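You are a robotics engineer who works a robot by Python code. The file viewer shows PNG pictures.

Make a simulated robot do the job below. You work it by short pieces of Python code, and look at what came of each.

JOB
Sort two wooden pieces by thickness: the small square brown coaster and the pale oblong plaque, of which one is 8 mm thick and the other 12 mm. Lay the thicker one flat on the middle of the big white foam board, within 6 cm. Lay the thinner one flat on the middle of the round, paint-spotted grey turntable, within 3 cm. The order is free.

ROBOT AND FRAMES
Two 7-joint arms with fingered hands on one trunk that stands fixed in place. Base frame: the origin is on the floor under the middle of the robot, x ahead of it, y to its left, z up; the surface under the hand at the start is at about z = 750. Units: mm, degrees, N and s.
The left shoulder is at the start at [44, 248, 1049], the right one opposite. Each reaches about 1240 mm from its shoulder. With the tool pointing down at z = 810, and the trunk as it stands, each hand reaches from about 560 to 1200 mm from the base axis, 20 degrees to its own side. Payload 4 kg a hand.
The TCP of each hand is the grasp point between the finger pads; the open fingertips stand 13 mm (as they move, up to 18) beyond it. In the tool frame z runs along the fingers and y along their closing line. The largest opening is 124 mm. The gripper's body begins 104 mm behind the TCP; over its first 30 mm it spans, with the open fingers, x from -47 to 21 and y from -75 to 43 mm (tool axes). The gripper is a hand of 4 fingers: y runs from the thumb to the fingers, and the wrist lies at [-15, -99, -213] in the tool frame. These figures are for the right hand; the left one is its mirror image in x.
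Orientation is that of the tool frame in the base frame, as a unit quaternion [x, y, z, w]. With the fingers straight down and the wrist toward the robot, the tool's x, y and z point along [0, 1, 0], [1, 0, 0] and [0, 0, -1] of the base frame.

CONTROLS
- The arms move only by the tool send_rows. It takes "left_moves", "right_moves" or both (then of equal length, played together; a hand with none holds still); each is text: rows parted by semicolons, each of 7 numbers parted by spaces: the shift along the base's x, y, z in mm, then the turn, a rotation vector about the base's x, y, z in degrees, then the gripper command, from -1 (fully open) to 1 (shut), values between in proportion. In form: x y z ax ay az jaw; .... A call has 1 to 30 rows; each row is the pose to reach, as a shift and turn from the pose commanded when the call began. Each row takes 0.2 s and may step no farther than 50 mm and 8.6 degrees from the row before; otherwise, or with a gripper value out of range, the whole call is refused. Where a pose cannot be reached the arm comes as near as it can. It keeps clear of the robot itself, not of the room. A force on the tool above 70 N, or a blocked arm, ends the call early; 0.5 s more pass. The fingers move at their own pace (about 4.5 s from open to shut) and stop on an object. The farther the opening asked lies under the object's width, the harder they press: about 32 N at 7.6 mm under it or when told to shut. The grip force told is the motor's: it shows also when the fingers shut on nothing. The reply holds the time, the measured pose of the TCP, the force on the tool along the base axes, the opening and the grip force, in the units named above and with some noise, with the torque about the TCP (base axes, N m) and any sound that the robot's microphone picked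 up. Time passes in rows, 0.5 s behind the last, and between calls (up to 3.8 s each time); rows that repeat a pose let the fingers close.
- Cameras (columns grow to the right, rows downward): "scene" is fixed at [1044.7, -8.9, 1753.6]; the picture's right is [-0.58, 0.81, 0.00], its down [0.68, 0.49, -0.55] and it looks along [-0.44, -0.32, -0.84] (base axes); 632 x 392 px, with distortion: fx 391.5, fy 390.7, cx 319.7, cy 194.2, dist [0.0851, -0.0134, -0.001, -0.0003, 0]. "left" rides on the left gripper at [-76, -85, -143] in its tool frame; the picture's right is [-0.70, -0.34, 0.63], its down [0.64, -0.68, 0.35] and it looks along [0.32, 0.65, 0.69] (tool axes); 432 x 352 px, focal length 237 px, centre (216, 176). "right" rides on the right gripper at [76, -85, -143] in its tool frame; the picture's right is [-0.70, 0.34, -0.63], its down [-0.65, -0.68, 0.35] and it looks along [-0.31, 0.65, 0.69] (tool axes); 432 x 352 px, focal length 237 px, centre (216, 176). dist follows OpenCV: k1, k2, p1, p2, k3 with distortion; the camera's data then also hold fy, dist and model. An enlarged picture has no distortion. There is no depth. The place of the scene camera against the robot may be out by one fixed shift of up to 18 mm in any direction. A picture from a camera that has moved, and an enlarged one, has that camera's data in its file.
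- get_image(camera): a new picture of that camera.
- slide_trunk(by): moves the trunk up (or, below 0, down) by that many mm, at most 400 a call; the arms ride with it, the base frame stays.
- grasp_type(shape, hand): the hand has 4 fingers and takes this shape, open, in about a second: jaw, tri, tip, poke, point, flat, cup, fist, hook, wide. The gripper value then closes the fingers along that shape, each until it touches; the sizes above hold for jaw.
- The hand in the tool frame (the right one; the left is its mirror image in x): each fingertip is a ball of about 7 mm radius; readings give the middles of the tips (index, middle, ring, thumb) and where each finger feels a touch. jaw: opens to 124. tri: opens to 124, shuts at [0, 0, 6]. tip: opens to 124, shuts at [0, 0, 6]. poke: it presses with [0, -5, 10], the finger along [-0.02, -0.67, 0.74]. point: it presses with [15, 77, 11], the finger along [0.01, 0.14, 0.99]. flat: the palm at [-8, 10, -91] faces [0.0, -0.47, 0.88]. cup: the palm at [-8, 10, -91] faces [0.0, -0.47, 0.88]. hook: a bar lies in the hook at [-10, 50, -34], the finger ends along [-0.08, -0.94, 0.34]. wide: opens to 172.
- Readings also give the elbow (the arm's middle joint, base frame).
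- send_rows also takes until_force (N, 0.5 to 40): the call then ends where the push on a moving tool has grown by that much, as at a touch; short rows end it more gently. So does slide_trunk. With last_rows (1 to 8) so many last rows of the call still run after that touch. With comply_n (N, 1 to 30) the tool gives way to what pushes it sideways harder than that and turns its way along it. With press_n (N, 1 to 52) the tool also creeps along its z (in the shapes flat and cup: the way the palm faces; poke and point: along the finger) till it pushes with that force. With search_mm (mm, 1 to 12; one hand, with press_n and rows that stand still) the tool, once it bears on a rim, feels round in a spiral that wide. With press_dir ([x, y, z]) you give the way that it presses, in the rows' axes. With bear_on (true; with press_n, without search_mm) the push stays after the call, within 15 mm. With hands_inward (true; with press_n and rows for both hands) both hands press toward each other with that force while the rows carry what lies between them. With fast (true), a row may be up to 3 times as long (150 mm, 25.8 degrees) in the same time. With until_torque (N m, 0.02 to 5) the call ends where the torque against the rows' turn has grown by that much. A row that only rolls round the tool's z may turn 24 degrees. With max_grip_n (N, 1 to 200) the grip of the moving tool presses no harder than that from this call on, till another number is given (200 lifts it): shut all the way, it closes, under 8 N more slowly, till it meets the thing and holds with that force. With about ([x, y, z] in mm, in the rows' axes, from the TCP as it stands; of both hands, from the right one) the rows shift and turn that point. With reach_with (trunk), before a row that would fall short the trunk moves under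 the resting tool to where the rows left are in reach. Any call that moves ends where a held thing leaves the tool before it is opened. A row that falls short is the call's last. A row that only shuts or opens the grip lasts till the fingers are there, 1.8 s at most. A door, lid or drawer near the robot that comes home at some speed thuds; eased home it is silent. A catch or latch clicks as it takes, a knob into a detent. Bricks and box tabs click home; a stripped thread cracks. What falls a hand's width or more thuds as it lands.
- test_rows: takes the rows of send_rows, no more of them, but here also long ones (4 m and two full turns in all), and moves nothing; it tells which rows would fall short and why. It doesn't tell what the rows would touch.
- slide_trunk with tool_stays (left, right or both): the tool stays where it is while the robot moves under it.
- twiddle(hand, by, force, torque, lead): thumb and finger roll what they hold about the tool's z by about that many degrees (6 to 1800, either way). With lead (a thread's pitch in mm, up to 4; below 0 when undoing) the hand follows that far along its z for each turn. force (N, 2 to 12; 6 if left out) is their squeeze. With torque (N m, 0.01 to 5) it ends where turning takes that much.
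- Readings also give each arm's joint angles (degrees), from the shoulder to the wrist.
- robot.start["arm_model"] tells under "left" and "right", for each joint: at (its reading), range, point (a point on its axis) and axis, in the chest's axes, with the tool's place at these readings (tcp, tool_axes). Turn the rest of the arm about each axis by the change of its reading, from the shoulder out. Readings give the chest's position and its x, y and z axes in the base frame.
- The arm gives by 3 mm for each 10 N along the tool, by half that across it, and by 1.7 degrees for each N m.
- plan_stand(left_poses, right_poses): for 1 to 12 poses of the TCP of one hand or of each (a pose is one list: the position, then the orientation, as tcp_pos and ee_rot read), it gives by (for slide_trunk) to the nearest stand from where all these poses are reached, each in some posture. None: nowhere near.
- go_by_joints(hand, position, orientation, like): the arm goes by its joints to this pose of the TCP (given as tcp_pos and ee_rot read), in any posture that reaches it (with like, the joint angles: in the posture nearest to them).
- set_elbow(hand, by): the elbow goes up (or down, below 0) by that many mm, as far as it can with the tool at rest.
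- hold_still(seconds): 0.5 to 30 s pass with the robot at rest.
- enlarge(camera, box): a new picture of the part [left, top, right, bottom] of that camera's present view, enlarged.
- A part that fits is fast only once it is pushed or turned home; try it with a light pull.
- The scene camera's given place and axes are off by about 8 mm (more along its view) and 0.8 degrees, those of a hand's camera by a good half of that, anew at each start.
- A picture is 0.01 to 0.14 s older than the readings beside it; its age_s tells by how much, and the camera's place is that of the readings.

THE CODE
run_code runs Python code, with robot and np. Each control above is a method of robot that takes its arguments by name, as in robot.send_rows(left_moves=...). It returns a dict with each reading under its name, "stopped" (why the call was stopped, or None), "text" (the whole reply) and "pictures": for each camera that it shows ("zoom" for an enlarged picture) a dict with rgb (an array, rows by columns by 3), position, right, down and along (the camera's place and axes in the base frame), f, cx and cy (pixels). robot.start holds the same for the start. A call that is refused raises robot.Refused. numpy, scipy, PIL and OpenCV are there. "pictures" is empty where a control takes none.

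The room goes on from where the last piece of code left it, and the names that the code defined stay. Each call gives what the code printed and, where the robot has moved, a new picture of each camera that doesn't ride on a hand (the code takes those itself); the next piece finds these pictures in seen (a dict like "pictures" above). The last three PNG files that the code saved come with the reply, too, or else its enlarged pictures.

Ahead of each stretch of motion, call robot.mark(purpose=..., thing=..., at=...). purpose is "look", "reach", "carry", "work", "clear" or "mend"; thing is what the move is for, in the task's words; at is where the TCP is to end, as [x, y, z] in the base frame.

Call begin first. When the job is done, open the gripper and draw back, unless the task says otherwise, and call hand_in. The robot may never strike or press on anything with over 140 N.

Request:
begin()

```text
The code runs in /workdir/runs/start0.
t: 0.0
left_tcp_pos: [896.9, -33.4, 1003.6]
left_ee_rot: [0.707, 0.707, 0.0, -0.001]
left_contact_force: [-1.1, 0.0, 0.3]
left_wrist_torque: [0.01, -0.04, 0.0]
left_finger_gap: 123.6
left_grasp_force: 0.0
left_shape: jaw
left_fingertips: [[-7.6, 69.1, 4.9], [8.4, 69.5, 4.9], [26.1, 69.4, 0.1], [1.0, -69.2, 0.5]]
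left_joint angles: [79.7, 1.7, -33.9, 80.3, 19.8, -106.7, 34.8]
left_elbow: [547.0, 242.0, 902.3]
right_tcp_pos: [597.7, -671.8, 928.0]
right_ee_rot: [0.707, 0.707, 0.0, -0.001]
right_contact_force: [-0.2, 0.5, -0.4]
right_wrist_torque: [0.02, -0.02, -0.01]
right_finger_gap: 123.7
right_grasp_force: 0.0
right_shape: jaw
right_fingertips: [[7.9, 69.1, 4.6], [-8.5, 69.0, 5.4], [-26.3, 69.5, 0.2], [-0.2, -68.7, 0.9]]
right_joint angles: [29.6, 109.9, -24.1, 110.2, 96.8, -44.8, 16.0]
right_elbow: [20.5, -743.3, 1213.3]
trunk travel left (down, up): [-214.0, 264.0]
chest position: [10.4, -4.9, 1055.0]
chest axes: [[0.9852, 0.001, -0.1715], [-0.0002, 1.0, 0.0045], [0.1715, -0.0044, 0.9852]]
at 0 s; pictures: scene
```

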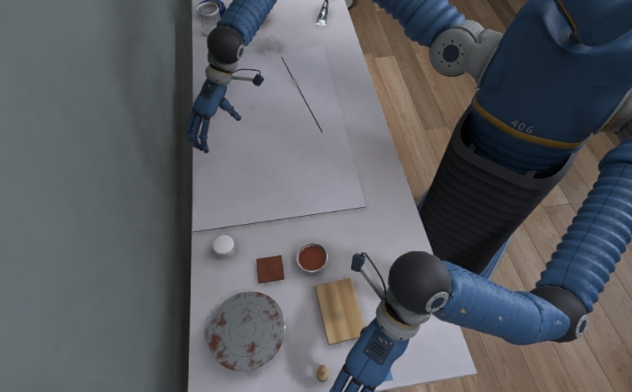

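```python
from PIL import Image
import json
print({k:(v if k not in('pictures',) else None) for k,v in robot.start.items() if k!='text'})
p=robot.start['pictures']['scene']; print({k:v for k,v in p.items() if k!='rgb'})
def sv(p,n,s=1):
    im=Image.fromarray(p['rgb'] if isinstance(p,dict) else p)
    if s!=1: im=im.resize((int(im.width*s),int(im.height*s)),Image.LANCZOS)
    im.save(n)
z=robot.enlarge(camera='scene',box=[180,210,420,392]); print(z['text'])
Z0=z['pictures']['zoom']; print({k:v for k,v in Z0.items() if k!='rgb'},Z0['rgb'].shape); sv(Z0,'z.png')
L0=robot.get_image(camera='left')['pictures']['left']; sv(L0,'l.png',2)
R0=robot.get_image(camera='right')['pictures']['right']; sv(R0,'r.png',2)
print({k:v for k,v in L0.items() if k!='rgb'})
```

```text
{'stopped': None, 't': 0.0, 'left_tcp_pos': [896.9, -33.4, 1003.6], 'left_ee_rot': [0.707, 0.707, 0.0, -0.001], 'left_contact_force': [-1.1, 0.0, 0.3], 'left_wrist_torque': [0.01, -0.04, 0.0], 'left_finger_gap': 123.6, 'left_grasp_force': 0.0, 'left_shape': 'jaw', 'left_fingertips': [[-7.6, 69.1, 4.9], [8.4, 69.5, 4.9], [26.1, 69.4, 0.1], [1.0, -69.2, 0.5]], 'left_joint angles': [79.7, 1.7, -33.9, 80.3, 19.8, -106.7, 34.8], 'left_elbow': [547.0, 242.0, 902.3], 'right_tcp_pos': [597.7, -671.8, 928.0], 'right_ee_rot': [0.707, 0.707, 0.0, -0.001], 'right_contact_force': [-0.2, 0.5, -0.4], 'right_wrist_torque': [0.02, -0.02, -0.01], 'right_finger_gap': 123.7, 'right_grasp_force': 0.0, 'right_shape': 'jaw', 'right_fingertips': [[7.9, 69.1, 4.6], [-8.5, 69.0, 5.4], [-26.3, 69.5, 0.2], [-0.2, -68.7, 0.9]], 'right_joint angles': [29.6, 109.9, -24.1, 110.2, 96.8, -44.8, 16.0], 'right_elbow': [20.5, -743.3, 1213.3], 'trunk travel left (down, up)': [-214.0, 264.0], 'chest position': [10.4, -4.9, 1055.0], 'chest axes': [[0.9852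, 0.001, -0.1715], [-0.0002, 1.0, 0.0045], [0.1715, -0.0044, 0.9852]], 'pictures': None, 'arm_model': {'left': {'at': [79.65, 1.69, -33.85, 80.32, 19.82, -106.73, 34.8], 'range': [[-66.0, 170.0], [-23.0, 147.0], [-147.0, 147.0], [2.0, 144.0], [-164.0, 164.0], [-115.0, 115.0], [-172.0, 172.0]], 'point': [[34.7, 167.5, 0.6], [34.7, 252.8, 0.2], [188.3, 257.2, -27.0], [552.4, 247.1, -60.8], [636.7, 168.5, 47.1], [742.4, -8.0, 300.5], [782.7, -8.3, 263.0]], 'axis': [[-0.0008, -1.0, 0.0045], [0.1748, 0.0042, 0.9846], [-0.9842, -0.028, 0.1748], [-0.0739, -0.8325, -0.549], [-0.3241, 0.5407, -0.7763], [-0.3892, -0.8241, -0.4115], [-0.7324, 0.006, 0.6808]], 'slides': [False, False, False, False, False, False, False], 'tcp': [877.3, -24.6, 108.1], 'tool_axes': [[0.0009, 1.0, -0.0078], [0.9845, 0.0005, 0.1752], [0.1752, -0.0079, -0.9845]]}, 'right': {'at': [29.57, 109.85, -24.11, 110.2, 96.76, -44.8, 16.01], 'range': [[-66.0, 170.0], [-23.0, 147.0], [-147.0, 147.0], [2.0, 144.0], [-164.0, 164.0], [-115.0, 115.0], [-172.0, 172.0]], 'point': [[34.4, -158.0, 2.1], [34.4, -243.3, 2.4], [7.9, -389.8, 49.0], [-18.0, -736.7, 162.2], [139.3, -740.9, 175.7], [459.5, -677.7, 179.3], [499.7, -677.9, 141.8]], 'axis': [[-0.0008, -1.0, 0.0045], [-0.8673, -0.0015, -0.4977], [-0.1697, -0.9391, 0.2987], [-0.0727, 0.3142, 0.9466], [0.981, 0.1939, 0.011], [0.1874, -0.9599, 0.2086], [0.732, -0.0052, -0.6812]], 'slides': [False, False, False, False, False, False, False], 'tcp': [594.3, -664.1, -13.5], 'tool_axes': [[0.0006, 1.0, -0.007], [0.9846, 0.0006, 0.1746], [0.1746, -0.007, -0.9846]]}}}
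{'position': array([1044.7,   -8.9, 1753.6]), 'right': array([-0.5846,  0.8113,  0.    ]), 'down': array([ 0.6787,  0.489 , -0.5479]), 'along': array([-0.4445, -0.3203, -0.8366]), 'f': 391.5, 'cx': 319.7, 'cy': 194.2, 'fy': 390.7, 'dist': array([ 0.0851, -0.0134, -0.001 , -0.0003,  0.    ]), 'model': 'radial', 'age_s': 0.084}
2.18 times; it has an f, cx and cy of its own
{'position': array([1044.7,   -8.9, 1753.6]), 'right': array([-0.5846,  0.8113,  0.    ]), 'down': array([ 0.6787,  0.489 , -0.5479]), 'along': array([-0.4445, -0.3203, -0.8366]), 'f': 852.6, 'cx': 357.8, 'cy': -34.4, 'age_s': 0.084} (389, 632, 3)
{'position': array([ 812.5, -109.8, 1147.4]), 'right': array([-0.3378, -0.6948, -0.635 ]), 'down': array([-0.6823,  0.6455, -0.3433]), 'along': array([ 0.6484,  0.3173, -0.6921]), 'f': 236.7, 'cx': 216.0, 'cy': 176.0, 'age_s': 0.042}
at 0 s; pictures: z.png, l.png, r.png
```

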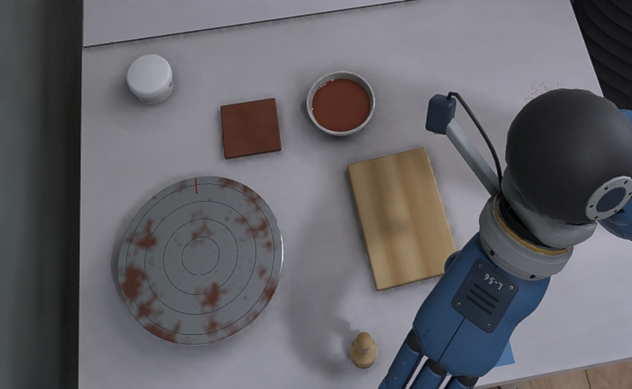

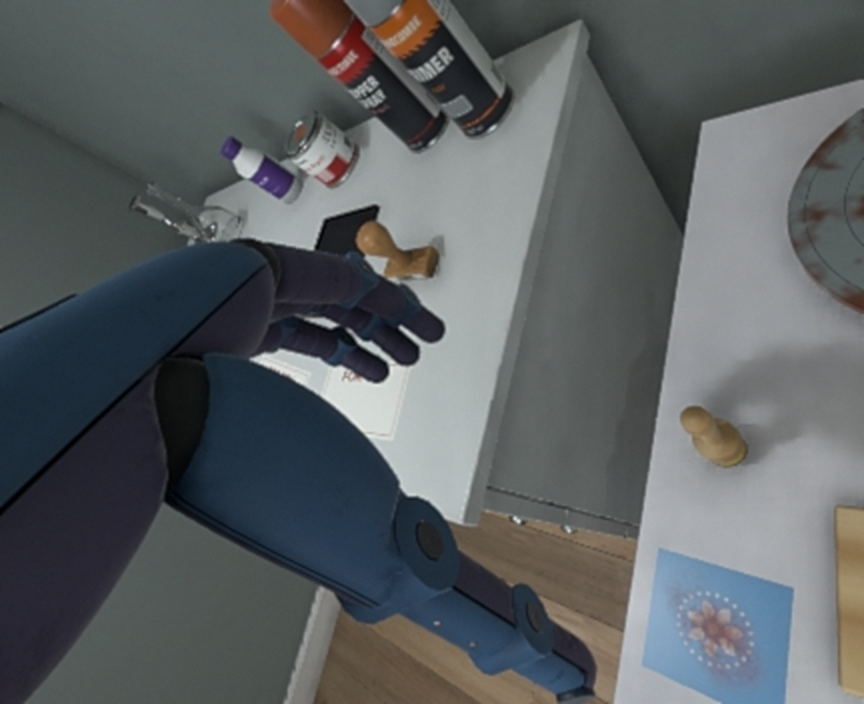

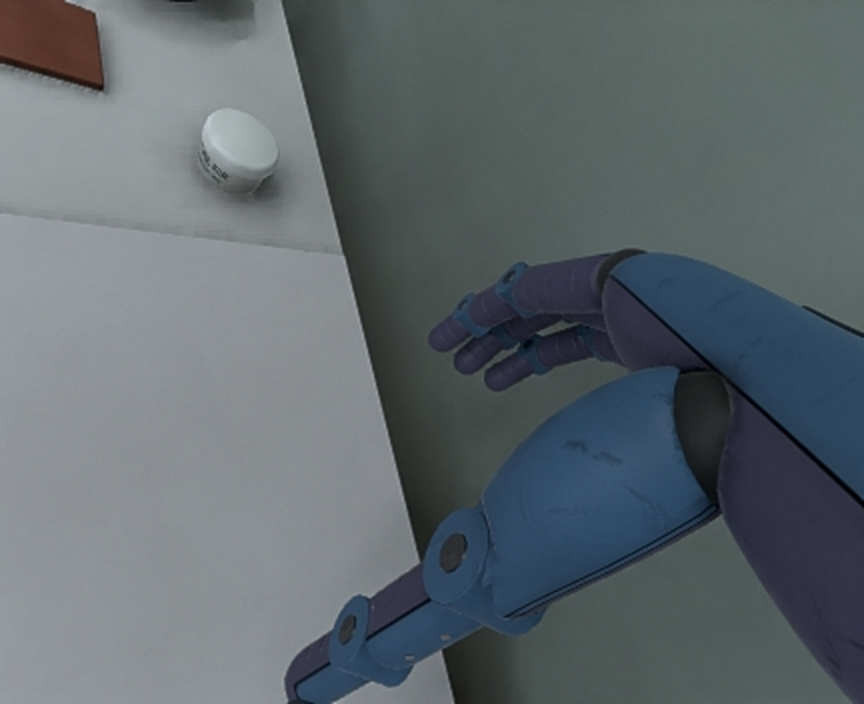

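```python
import cv2
def zoom(cam,box):
    r=robot.enlarge(camera=cam,box=box); return r['pictures']['zoom']
def ray(p,u,v):
    if 'dist' in p:
        K=np.array([[p['f'],0,p['cx']],[0,p['fy'],p['cy']],[0,0,1.]])
        x,y=cv2.undistortPoints(np.array([[[u,v]]],float),K,np.array(p['dist']))[0,0]
    else:
        x=(u-p['cx'])/p['f'];y=(v-p['cy'])/p['f']
    d=x*p['right']+y*p['down']+p['along']; return d/np.linalg.norm(d)
def onz(p,u,v,z):
    d=ray(p,u,v); return p['position']+d*(z-p['position'][2])/d[2]
def proj(p,X):
    d=np.array(X,float)-p['position']; a=d@p['along']
    return np.array([p['cx']+p['f']*(d@p['right'])/a,p['cy']+p['f']*(d@p['down'])/a]).T
np.set_printoptions(precision=1,suppress=True)
ZC=zoom('scene',[240,245,300,295]); sv(ZC,'zc.png',2)
ZP=zoom('scene',[295,270,385,350]); sv(ZP,'zp.png',2)
ZR=zoom('right',[0,0,80,65]); sv(ZR,'zr.png',2)
for p in (ZC,ZP,ZR): print(p['f'],p['cx'],p['cy'],p['rgb'].shape)
for n,uv in dict(c1=(220,105),c2=(275,98),c3=(281,150),c4=(225,158),p1=(347,166),p2=(425,147),p3=(378,290),tt=(200,256),bowl=(341,103),jar=(150,80),pawn=(363,350)).items(): print(n,onz(Z0,*uv,755))
S0=robot.start['pictures']['scene']
for uv in [(193,231),(366,207),(323,47),(476,373),(190,390),(193,100)]: print(uv,onz(S0,*uv,750))
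```

```text
3061.6 702.5 -396.4 (389, 632, 3)
1938.4 216.0 -374.5 (389, 632, 3)
1278.1 1166.4 950.4 (352, 432, 3)
c1 [ 787.  -409.4  755. ]
c2 [ 738.8 -359.   755. ]
c3 [ 788.5 -309.6  755. ]
c4 [ 836.4 -358.7  755. ]
p1 [ 757.6 -232.   755. ]
p2 [ 682.  -168.5  755. ]
p3 [ 853.5 -118.8  755. ]
tt [ 942.1 -305.5  755. ]
bowl [ 695.3 -286.9  755. ]
jar [ 813.2 -505.3  755. ]
pawn [913.8 -96.3 755. ]
(193, 231) [ 825.8 -613.4  750. ]
(366, 207) [ 467.7 -253.7  750. ]
(323, 47) [ -68.6 -794.7  750. ]
(476, 373) [702.  189.1 750. ]
(190, 390) [1113.4 -320.8  750. ]
(193, 100) [ 449.1 -997.   750. ]
at 0 s; pictures: zc.png, zp.png, zr.png
```

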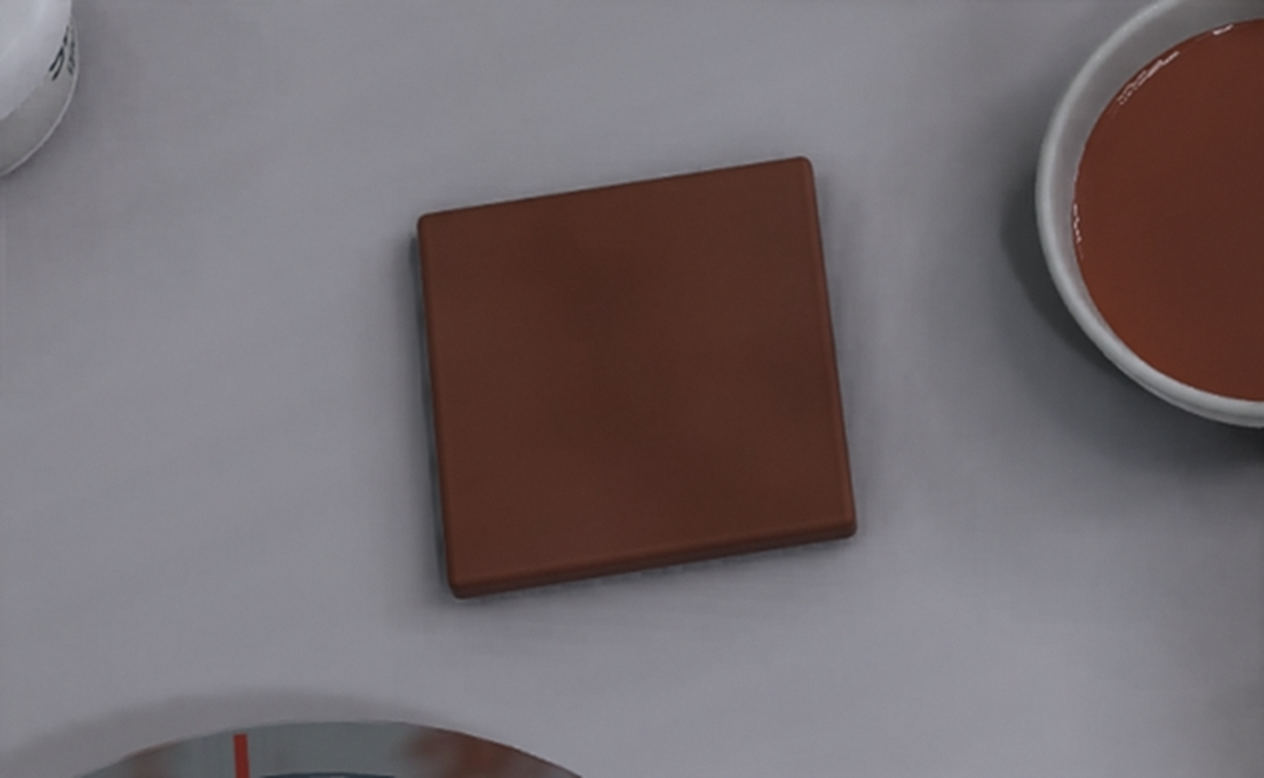

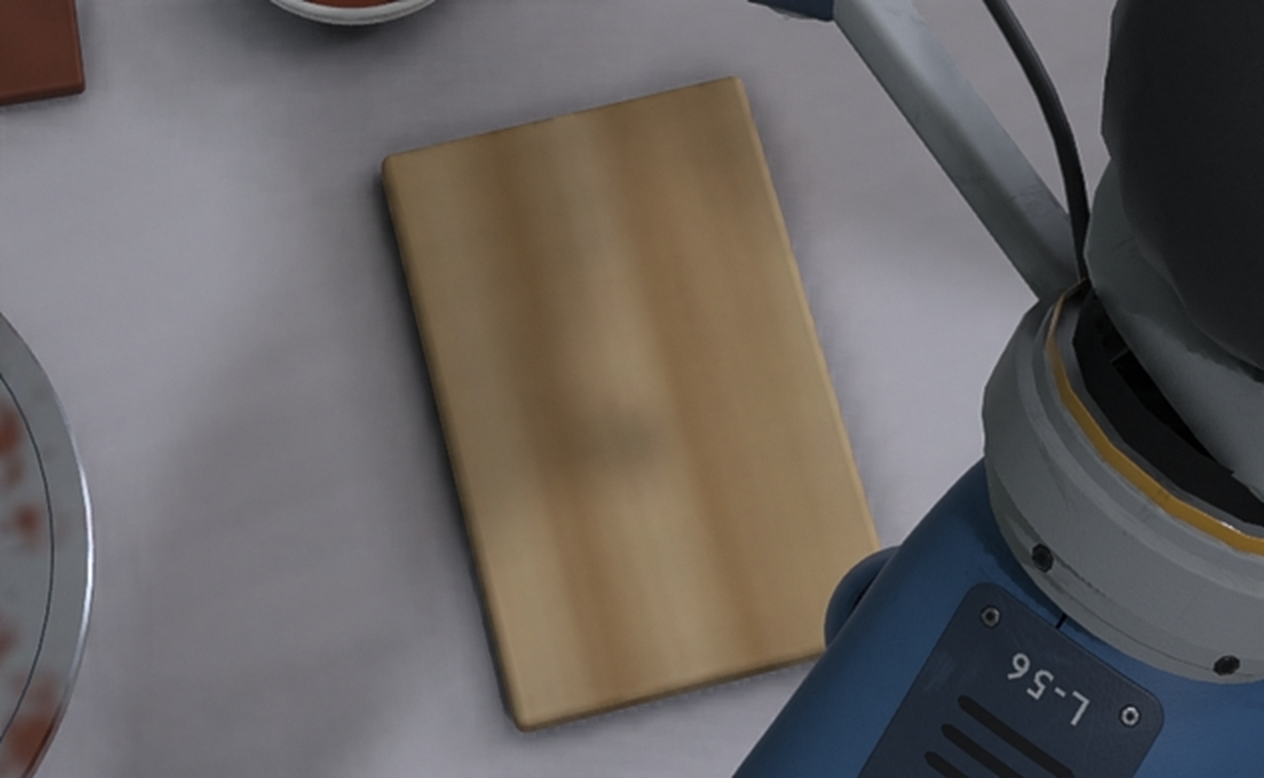

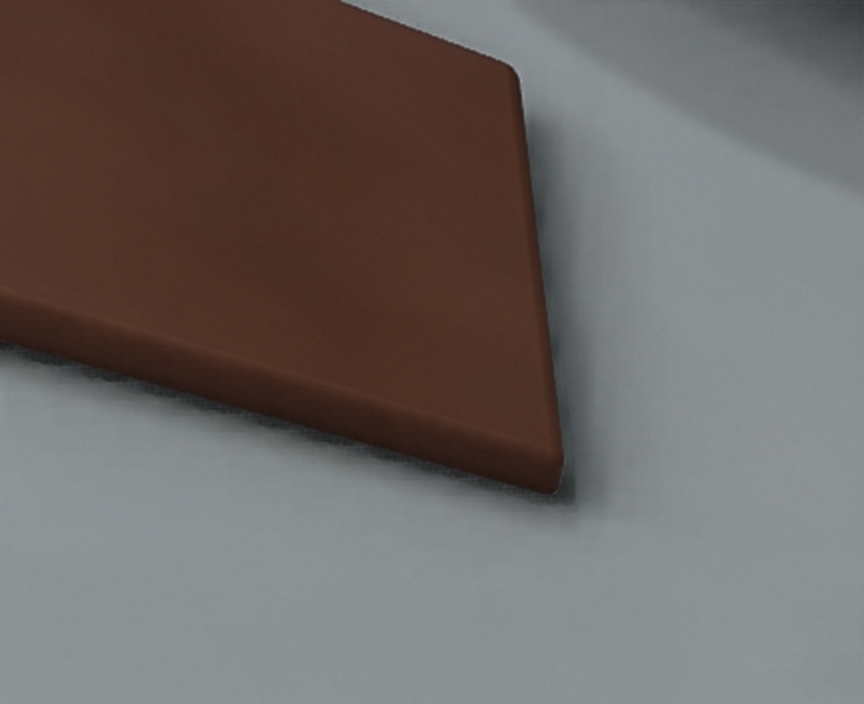

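```python
print({k:v for k,v in R0.items() if k!='rgb'})
np.set_printoptions(precision=2,suppress=True)
b1=onz(ZR,0,343/2,750); b2=onz(ZR,550/2,494/2,750); print(b1,b2)
for h in (0,4,8,12): print(h,proj(ZR,b1+[0,0,h])*2,proj(ZR,b2+[0,0,h])*2)
for h in (758,762): print(onz(ZR,565/2,452/2,h),onz(ZR,518/2,65/2,h))
b1=onz(ZC,458/2,599/2,750); b2=onz(ZC,855/2,537/2,750); print(b1,b2)
for h in (0,8,12): print(h,proj(ZC,b1+[0,0,h])*2,proj(ZC,b2+[0,0,h])*2)
b1=onz(ZP,525/2,732/2,750); b2=onz(ZP,820/2,660/2,750); print(b1,b2)
for h in (0,8,12): print(h,proj(ZP,b1+[0,0,h])*2,proj(ZP,b2+[0,0,h])*2)
ZL=zoom('left',[352,245,432,352]); sv(ZL,'zl.png',2); print(ZL['f'],ZL['cx'],ZL['cy'],ZL['rgb'].shape)
ZP2=zoom('scene',[320,325,360,350]); sv(ZP2,'zp2.png',2)
ZC2=zoom('scene',[251,265,291,290]); sv(ZC2,'zc2.png',2)
```

```text
{'position': array([ 512.2, -596.8, 1071.5]), 'right': array([ 0.3, -0.7,  0.6]), 'down': array([-0.7, -0.6, -0.3]), 'along': array([ 0.6, -0.3, -0.7]), 'f': 236.7, 'cx': 216.0, 'cy': 176.0, 'age_s': 0.023}
[ 740.95 -379.62  750.  ] [ 780.06 -417.1   750.  ]
0 [ -0.57 342.69] [549.5 493.7]
4 [ -0.64 316.54] [553.96 471.67]
8 [ -0.7  289.91] [558.5  449.27]
12 [ -0.77 262.77] [563.12 426.49]
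[ 780.44 -417.63  758.  ] [ 826.66 -370.75  758.  ]
[ 777.02 -419.91  762.  ] [ 822.64 -373.64  762.  ]
[ 836.05 -358.31  750.  ] [ 787.82 -310.29  750.  ]
0 [458.03 599.24] [854.98 537.23]
8 [451.92 582.35] [851.45 520.05]
12 [448.84 573.83] [849.67 511.37]
[ 853.51 -118.32  750.  ] [796.31 -68.37 750.  ]
0 [524.91 732.03] [819.87 660.03]
8 [525.56 724.6 ] [822.57 652.17]
12 [525.89 720.84] [823.93 648.2 ]
778.6 -278.6 -227.0 (352, 432, 3)
at 0 s; pictures: zl.png, zp2.png, zc2.png
```

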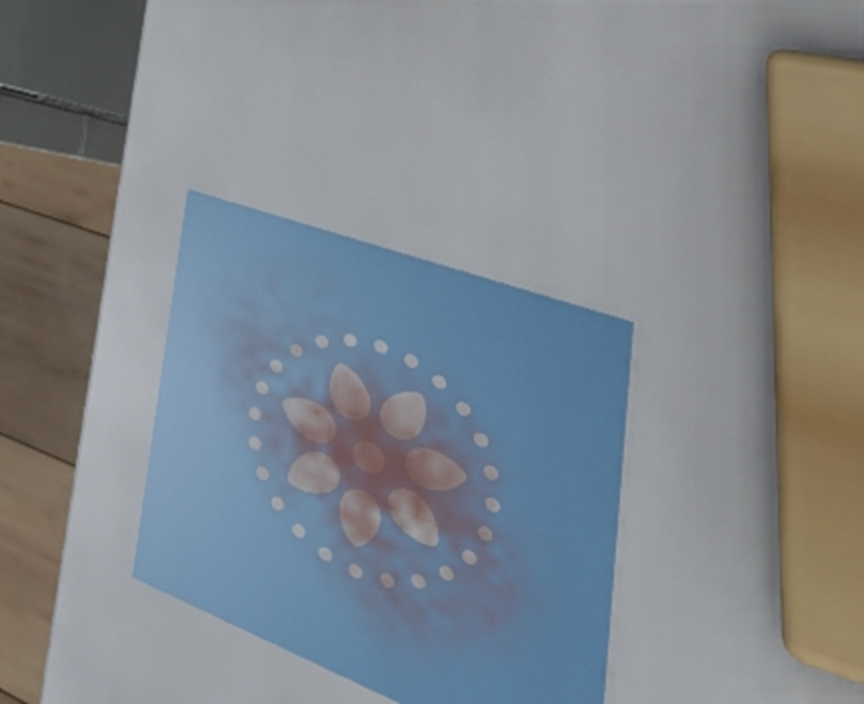

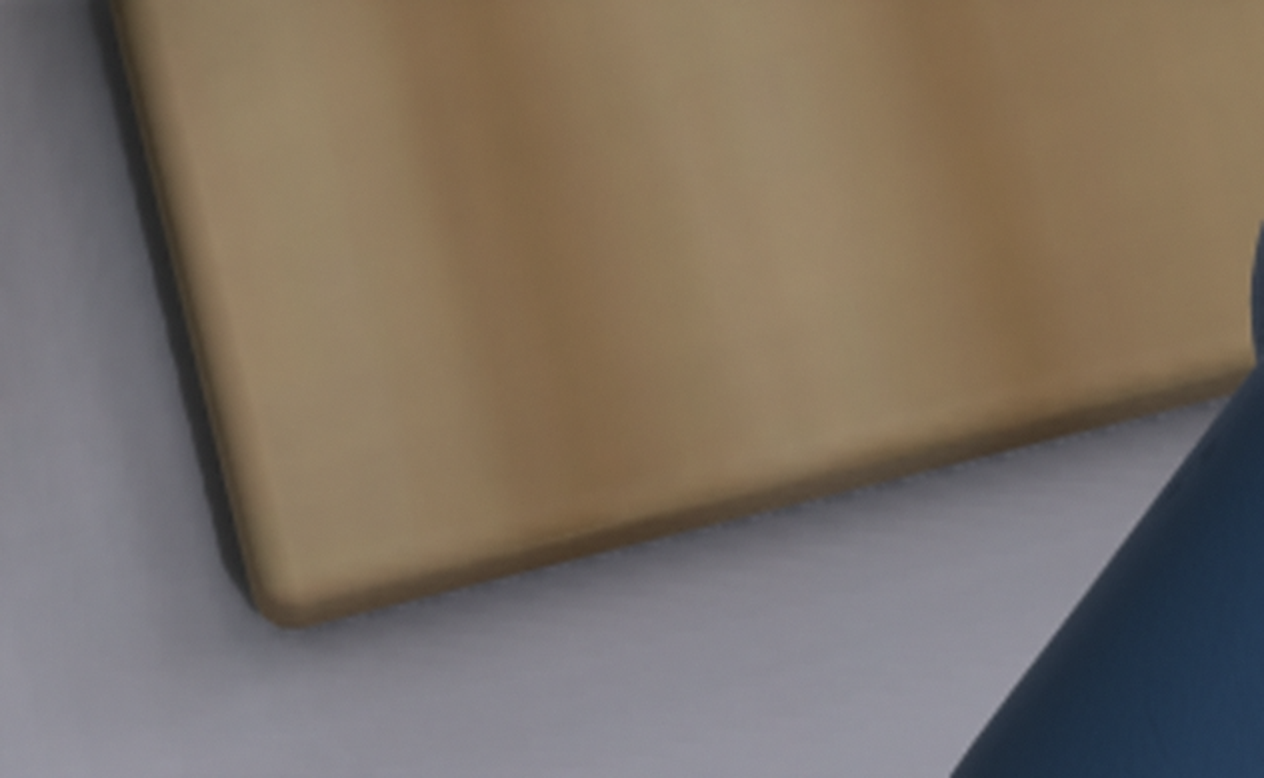

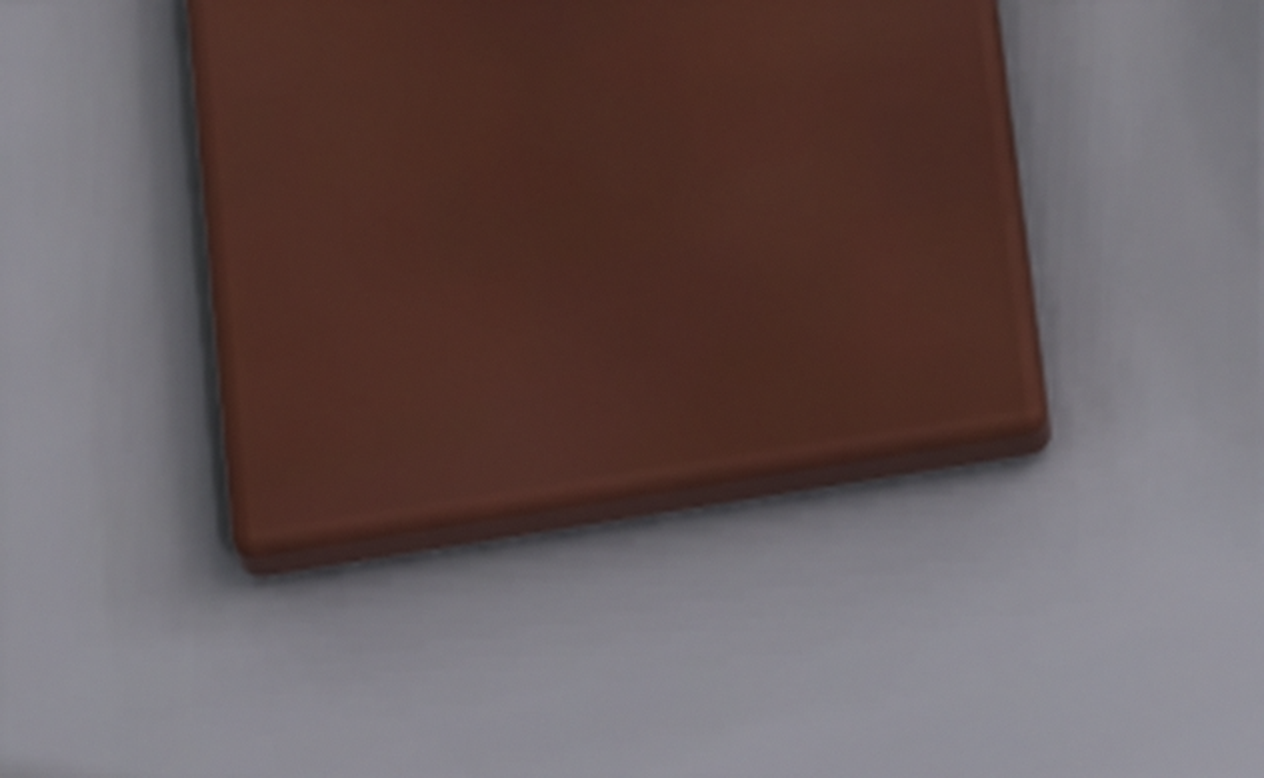

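```python
ZT=zoom('scene',[190,280,310,385]); sv(ZT,'zt.png',2)
ZF=zoom('scene',[170,20,400,240]); sv(ZF,'zf.png',2)
ZR2=zoom('right',[200,130,290,205]); sv(ZR2,'zr2.png',2)
from scipy.spatial.transform import Rotation as Rot
st=robot.start
Rr=Rot.from_quat(st['right_ee_rot']); P=np.array(st['right_tcp_pos'])
for t in st['right_fingertips']:
    X=P+Rr.apply(t); print(proj(ZR2,X)*2,proj(R0,X)*2)
```

```text
[215.54 323.45] [443.88 328.91]
[319.4  431.81] [466.01 352.  ]
[469.64 521.33] [498.02 371.08]
[-385.2 1866.4] [315.88 657.67]
at 0 s; pictures: zt.png, zf.png, zr2.png
```

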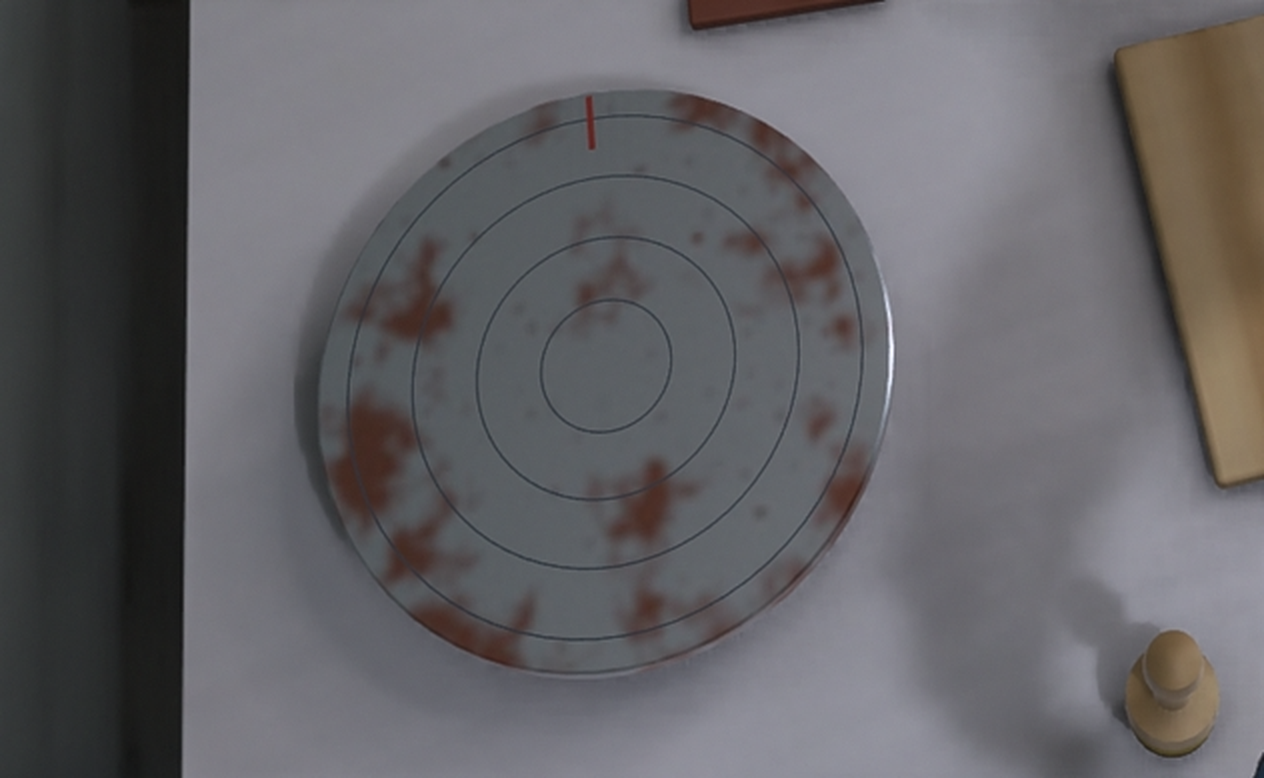

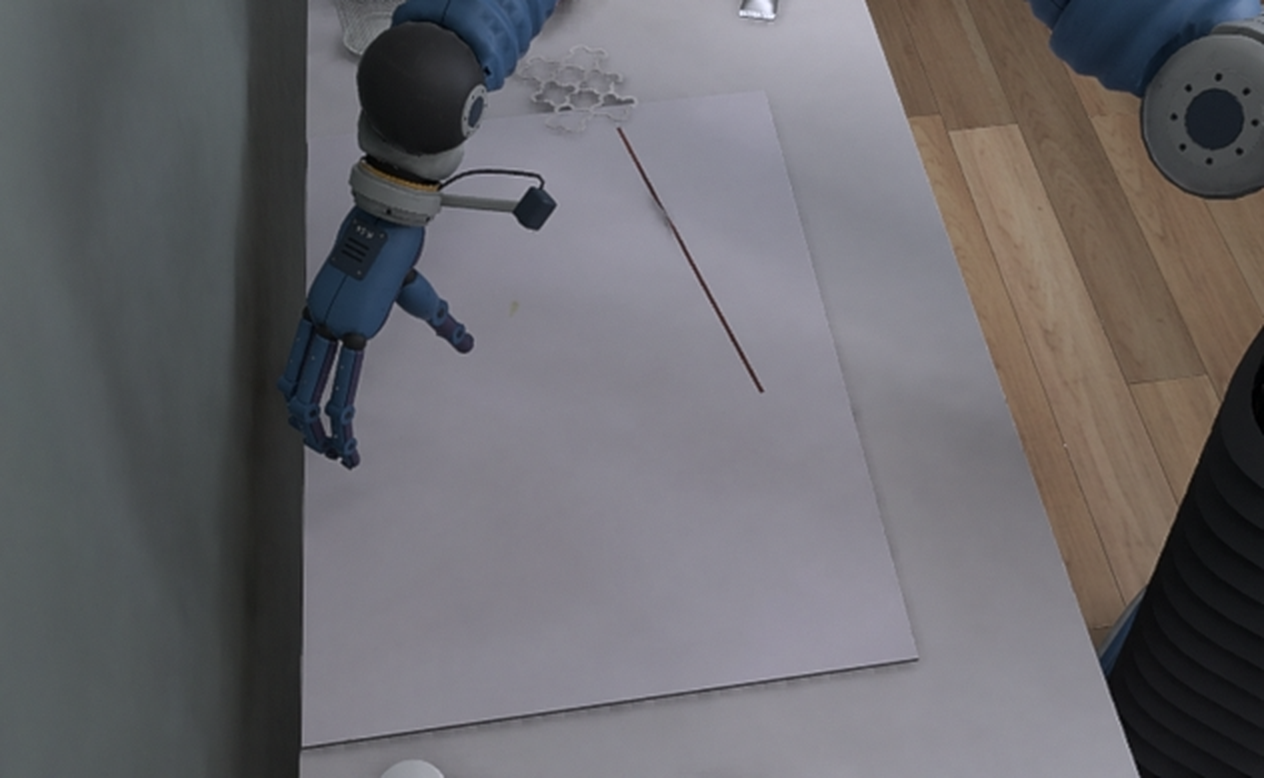

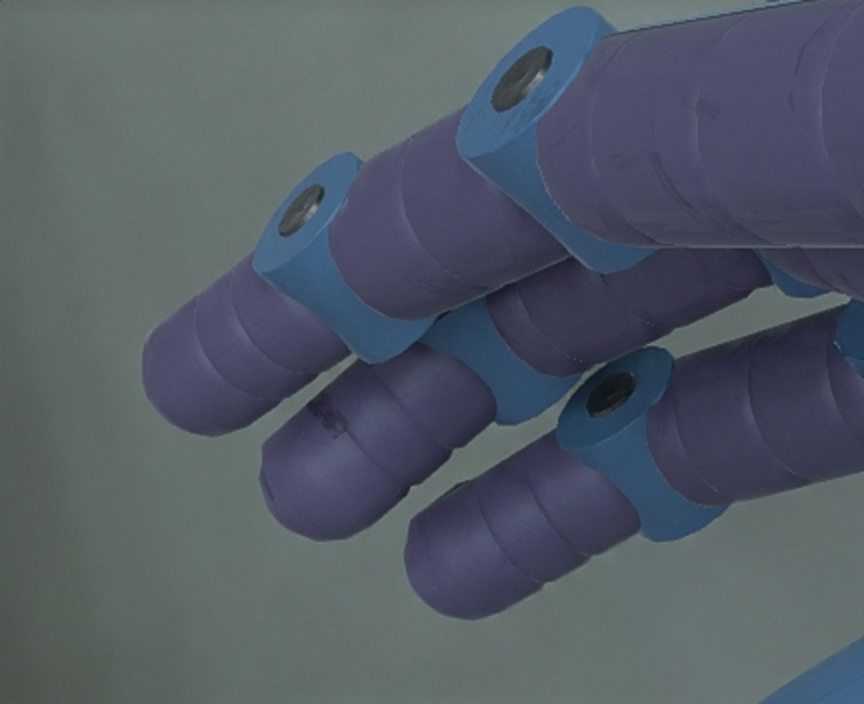

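```python
ZS=zoom('scene',[180,105,255,160]); sv(ZS,'zs.png',2)
for t in st['right_fingertips']:
    X=P+Rr.apply(t); print(proj(ZS,X)*2)
ZR3=zoom('right',[120,280,210,352]); sv(ZR3,'zr3.png',2); print(proj(ZR3,P+Rr.apply(st['right_fingertips'][3]))*2)
ZR4=zoom('right',[80,40,200,140]); sv(ZR4,'zr4.png',2)
for uv in [(302,746),(918,657),(765,91),(307,137),(619,128),(762,391)]: print(uv,onz(ZF,uv[0]/2,uv[1]/2,755))
for h in (770,780,790,800,810):
    print(h,onz(ZT,606/2,365/2,h),[np.linalg.norm(onz(ZT,u/2,v/2,h)-onz(ZT,303,182.5,h)).round(1) for u,v in [(320,390),(620,90),(888,340),(580,673)]],[np.linalg.norm(onz(L0,u/2,v/2,h)-onz(ZT,303,182.5,h)).round(1) for u,v in [(788,215),(860,110),(860,313)]])
```

```text
[459.39 627.2 ]
[400.11 591.38]
[326.05 534.49]
[907.94 172.74]
[364.24 481.54]
(302, 746) [ 827.81 -611.19  755.  ]
(918, 657) [ 468.15 -255.1   755.  ]
(765, 91) [ -65.27 -792.6   755.  ]
(307, 137) [  292.73 -1153.14   755.  ]
(619, 128) [  81.13 -885.56  755.  ]
(762, 391) [ 303.36 -533.02  755.  ]
770 [ 943.03 -300.63  770.  ] [np.float64(92.0), np.float64(91.9), np.float64(91.5), np.float64(92.6)] [np.float64(94.2), np.float64(113.1), np.float64(80.3)]
780 [ 944.07 -297.67  780.  ] [np.float64(91.0), np.float64(91.0), np.float64(90.6), np.float64(91.6)] [np.float64(89.3), np.float64(105.2), np.float64(80.9)]
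790 [ 945.1 -294.7  790. ] [np.float64(90.1), np.float64(90.1), np.float64(89.6), np.float64(90.7)] [np.float64(84.5), np.float64(97.4), np.float64(81.7)]
800 [ 946.13 -291.73  800.  ] [np.float64(89.2), np.float64(89.1), np.float64(88.7), np.float64(89.8)] [np.float64(80.1), np.float64(89.5), np.float64(82.6)]
810 [ 947.17 -288.77  810.  ] [np.float64(88.2), np.float64(88.2), np.float64(87.8), np.float64(88.8)] [np.float64(75.9), np.float64(81.6), np.float64(83.8)]
at 0 s; pictures: zs.png, zr3.png, zr4.png
```

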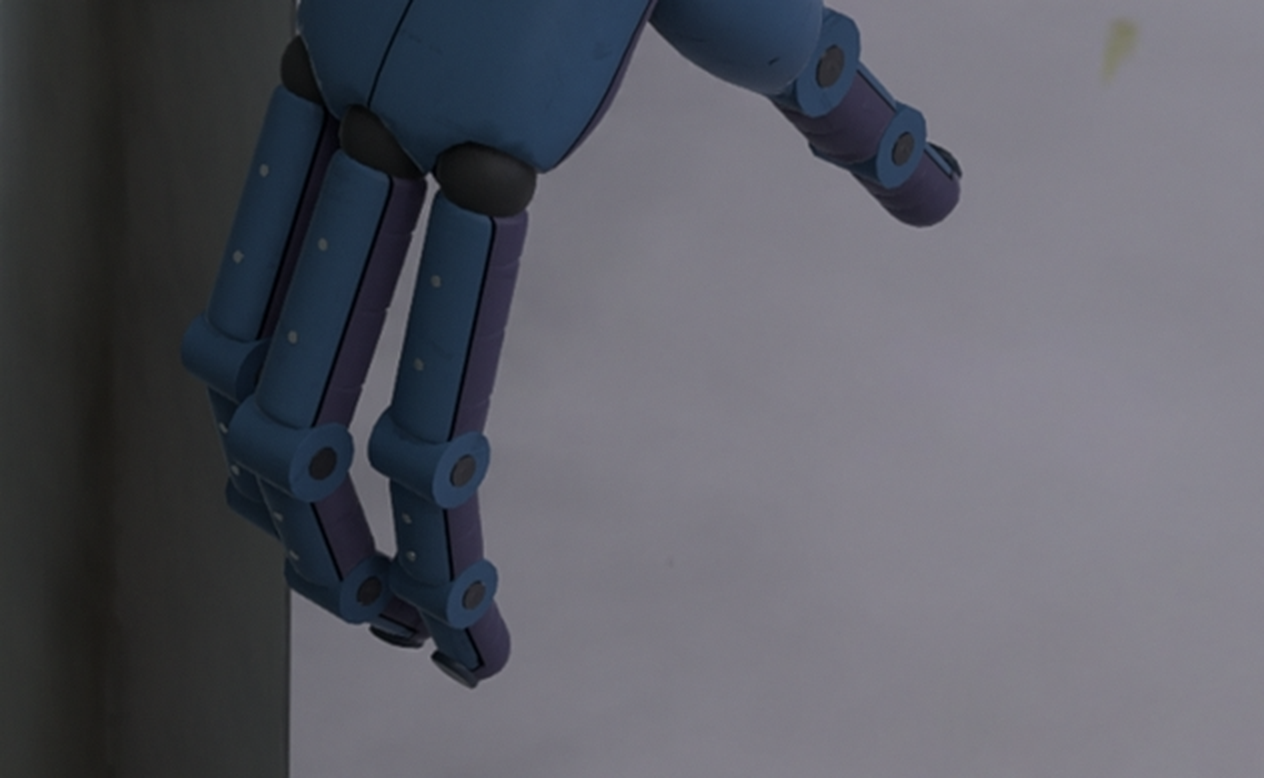

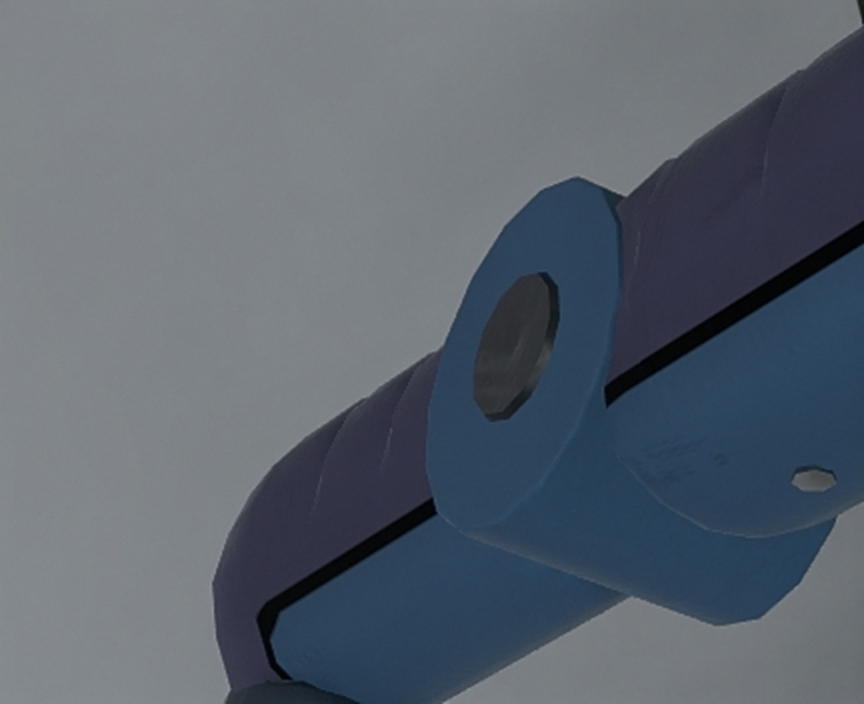

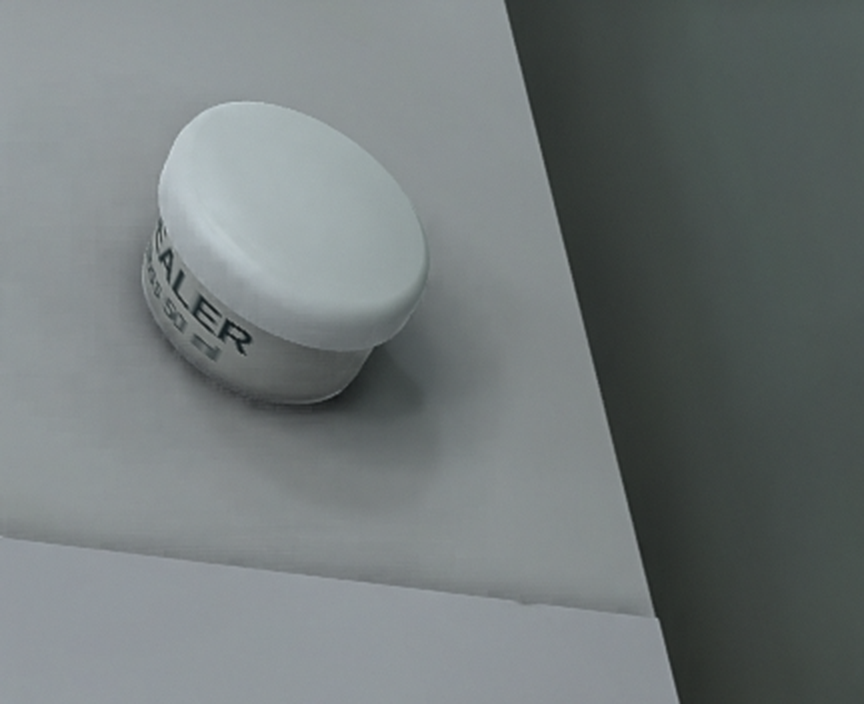

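```python
R_DOWN=Rot.from_quat([0.70710678,0.70710678,0,0])
def ori(yaw,tilt=0):
    # tilt: about the tool's x
    return Rot.from_euler('z',yaw,degrees=True)*R_DOWN*Rot.from_euler('x',tilt,degrees=True)
cmd={'p':np.array(st['right_tcp_pos'],float),'R':R_DOWN,'j':-1.0}
def fmt(poses):
    out=[]
    for p,R,j in poses:
        d=np.array(p)-cmd['p']; rv=(R*cmd['R'].inv()).as_rotvec(degrees=True)
        out.append(' '.join('%.2f'%x for x in (*d,*rv))+' %.3f'%j)
    return '; '.join(out)
route=[([786,-364,825],ori(-45.5),-.4),([786,-364,767],ori(-45.5),-.4),([786,-364,840],ori(-45.5),-.4),([943,-299,840],ori(-45.5),-.4),([943,-299,810],ori(-45.5),-.4),([943,-299,845],ori(-45.5),-.4),([880,-245,845],ori(-43),-.4),([820,-195,840],ori(-42),-.4),([766,-148,825],ori(-40),-.9),([766,-148,765],ori(-40),-.9),([766,-148,830],ori(-40),-.9),([600,-330,840],ori(-44),-.9),([379,-710,830],ori(-45),-.9),([379,-710,770],ori(-45),-.9)]
print(robot.test_rows(right_moves=fmt(route))['text'])
```

```text
every row is in reach
right fingertips at the last pose, as now bent (base frame): [[432.0, -753.0, 767.0], [420.0, -765.0, 767.0], [409.0, -778.0, 772.0], [329.0, -661.0, 771.0]]
at 0 s; pictures: scene
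```

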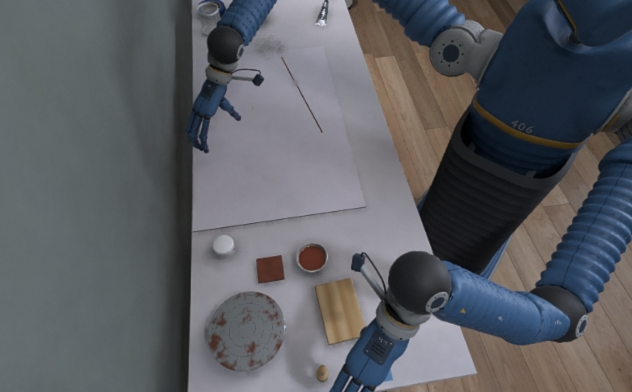

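```python
from scipy.spatial.transform import Slerp
from scipy.interpolate import CubicSpline, PchipInterpolator
def jaw(op): return float(np.clip(1-2*op/124,-1,1))
def send(poses,**kw):
    r=robot.send_rows(right_moves=fmt(poses),**kw)
    p,R,j=poses[-1]; cmd.update(p=np.array(p,float),R=R,j=j)
    global last; last=r
    show(r); return r
def show(r):
    print('stopped:',r['stopped'])
    for k,v in r.items():
        if k.startswith('right') or k in('t',) or 'sound' in k: print(' ',k,v)
def path(wps,R1,j1,n,jfrac=(0,1)):
    pts=np.array([cmd['p']]+[np.array(w,float) for w in wps])
    s=np.r_[0,np.cumsum(np.linalg.norm(np.diff(pts,axis=0),axis=1))]; s/=s[-1]
    f=PchipInterpolator(s,pts); sl=Slerp([0,1],Rot.concatenate([cmd['R'],R1]))
    out=[]
    for i in range(1,n+1):
        t=i/n; u=t*t*(3-2*t)*0.7+0.3*t
        a=np.clip((t-jfrac[0])/(jfrac[1]-jfrac[0]),0,1)
        out.append((f(u),sl(min(u,1)),cmd['j']+(j1-cmd['j'])*a))
    return out
robot.mark(purpose='reach',thing='small square brown coaster',at=[786,-364,767])
r=robot.grasp_type(shape='tri',hand='right'); show(r)
r=send(path([[786,-364,812]],ori(-45.5),jaw(88),13,jfrac=(0,.7)))
R1=robot.get_image(camera='right')['pictures']['right']; sv(R1,'r.png',2); st1=r
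```

```text
stopped: None
  t 0.9
  right_tcp_pos [597.3, -672.3, 927.6]
  right_ee_rot [0.707, 0.707, 0.001, -0.002]
  right_contact_force [0.4, -0.4, 0.3]
  right_wrist_torque [0.04, -0.01, -0.01]
  right_finger_gap 123.9
  right_grasp_force 0.1
  right_shape tri
  right_fingertips [[8.4, 69.1, 5.4], [-8.5, 69.0, 5.4], [-23.0, -10.3, -64.0], [-0.2, -68.7, 0.9]]
  right_joint angles [29.6, 109.8, -24.2, 110.2, 96.9, -44.8, 15.9]
  right_elbow [19.0, -740.6, 1213.9]
stopped: None
  t 4.8
  right_tcp_pos [784.7, -364.5, 814.0]
  right_ee_rot [0.925, 0.38, 0.0, -0.002]
  right_contact_force [0.6, 0.4, 0.5]
  right_wrist_torque [-0.01, -0.02, -0.01]
  right_finger_gap 88.2
  right_grasp_force 0.1
  right_shape tri
  right_fingertips [[9.4, 51.2, 5.0], [-8.9, 51.3, 5.3], [-24.0, -9.7, -67.2], [-0.8, -53.4, 5.2]]
  right_joint angles [-44.5, 136.8, 38.9, 106.8, 69.5, -68.2, 110.2]
  right_elbow [383.1, -585.1, 1256.2]
  right joints allow a turn about the tool's z of [90.0, -250.0]
at 5 s; pictures: scene, r.png
```

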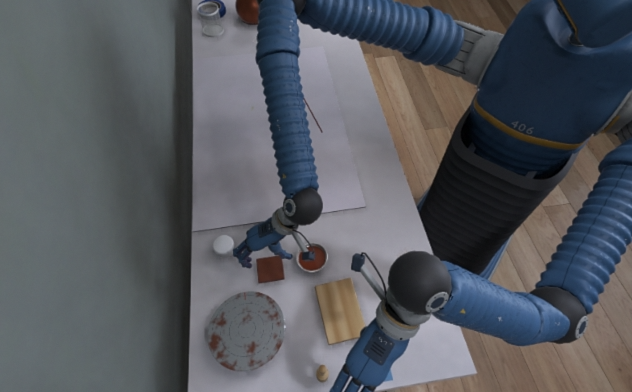

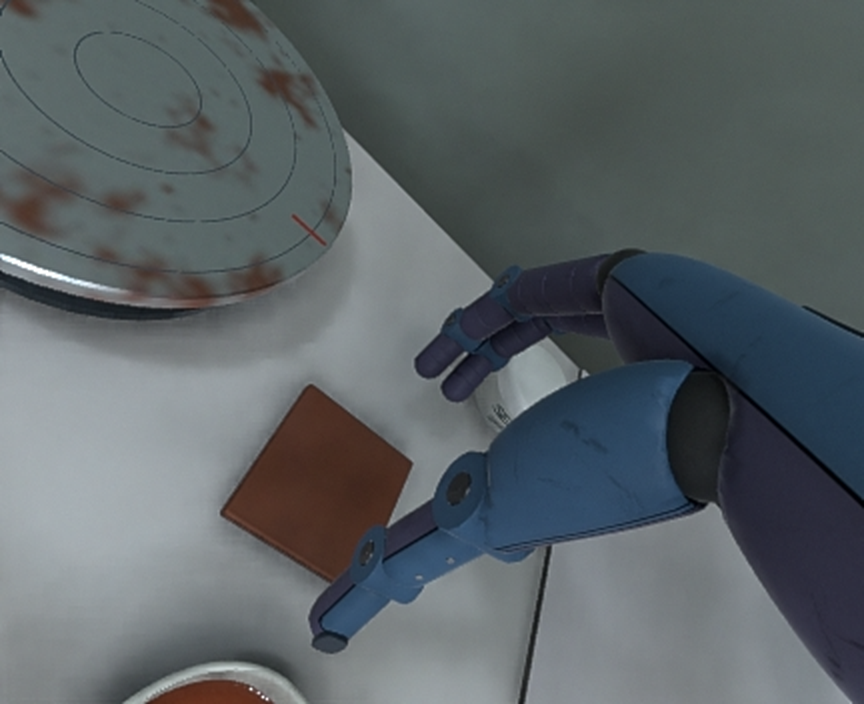

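```python
A1=zoom('right',[100,165,250,300]); sv(A1,'a1.png',3)
A2=zoom('right',[20,0,190,140]); sv(A2,'a2.png',3)
A3=zoom('scene',[220,230,310,300]); sv(A3,'a3.png',2)
print(A1['position'],R1['position'],A2['position'])
print(r['text'])
```

```text
[ 779.6 -251.2  957.4] [ 779.6 -251.2  957.4] [ 779.6 -251.2  957.4]
t: 4.8
left_tcp_pos: [896.9, -33.2, 1003.9]
left_ee_rot: [0.707, 0.707, 0.0, -0.001]
left_contact_force: [-0.5, 0.6, -0.5]
left_wrist_torque: [0.02, -0.02, 0.0]
left_finger_gap: 123.6
left_grasp_force: 0.0
left_shape: jaw
left_fingertips: [[-7.6, 69.1, 4.9], [8.4, 69.5, 4.9], [26.1, 69.4, 0.1], [1.0, -69.2, 0.5]]
left_joint angles: [79.8, 1.6, -33.9, 80.5, 19.7, -107.0, 34.9]
left_elbow: [545.6, 241.6, 902.1]
right_tcp_pos: [784.7, -364.5, 814.0]
right_ee_rot: [0.925, 0.38, 0.0, -0.002]
right_contact_force: [0.6, 0.4, 0.5]
right_wrist_torque: [-0.01, -0.02, -0.01]
right_finger_gap: 88.2
right_grasp_force: 0.1
right_shape: tri
right_fingertips: [[9.4, 51.2, 5.0], [-8.9, 51.3, 5.3], [-24.0, -9.7, -67.2], [-0.8, -53.4, 5.2]]
right_joint angles: [-44.5, 136.8, 38.9, 106.8, 69.5, -68.2, 110.2]
right_elbow: [383.1, -585.1, 1256.2]
right joints allow a turn about the tool's z of: [90.0, -250.0]
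trunk travel left (down, up): [-214.0, 264.0]
chest position: [12.0, -1.8, 1054.0]
chest axes: [[0.9848, 0.0005, -0.1736], [-0.0001, 1.0, 0.0027], [0.1736, -0.0026, 0.9848]]
at 5 s; pictures: a1.png, a2.png, a3.png
```

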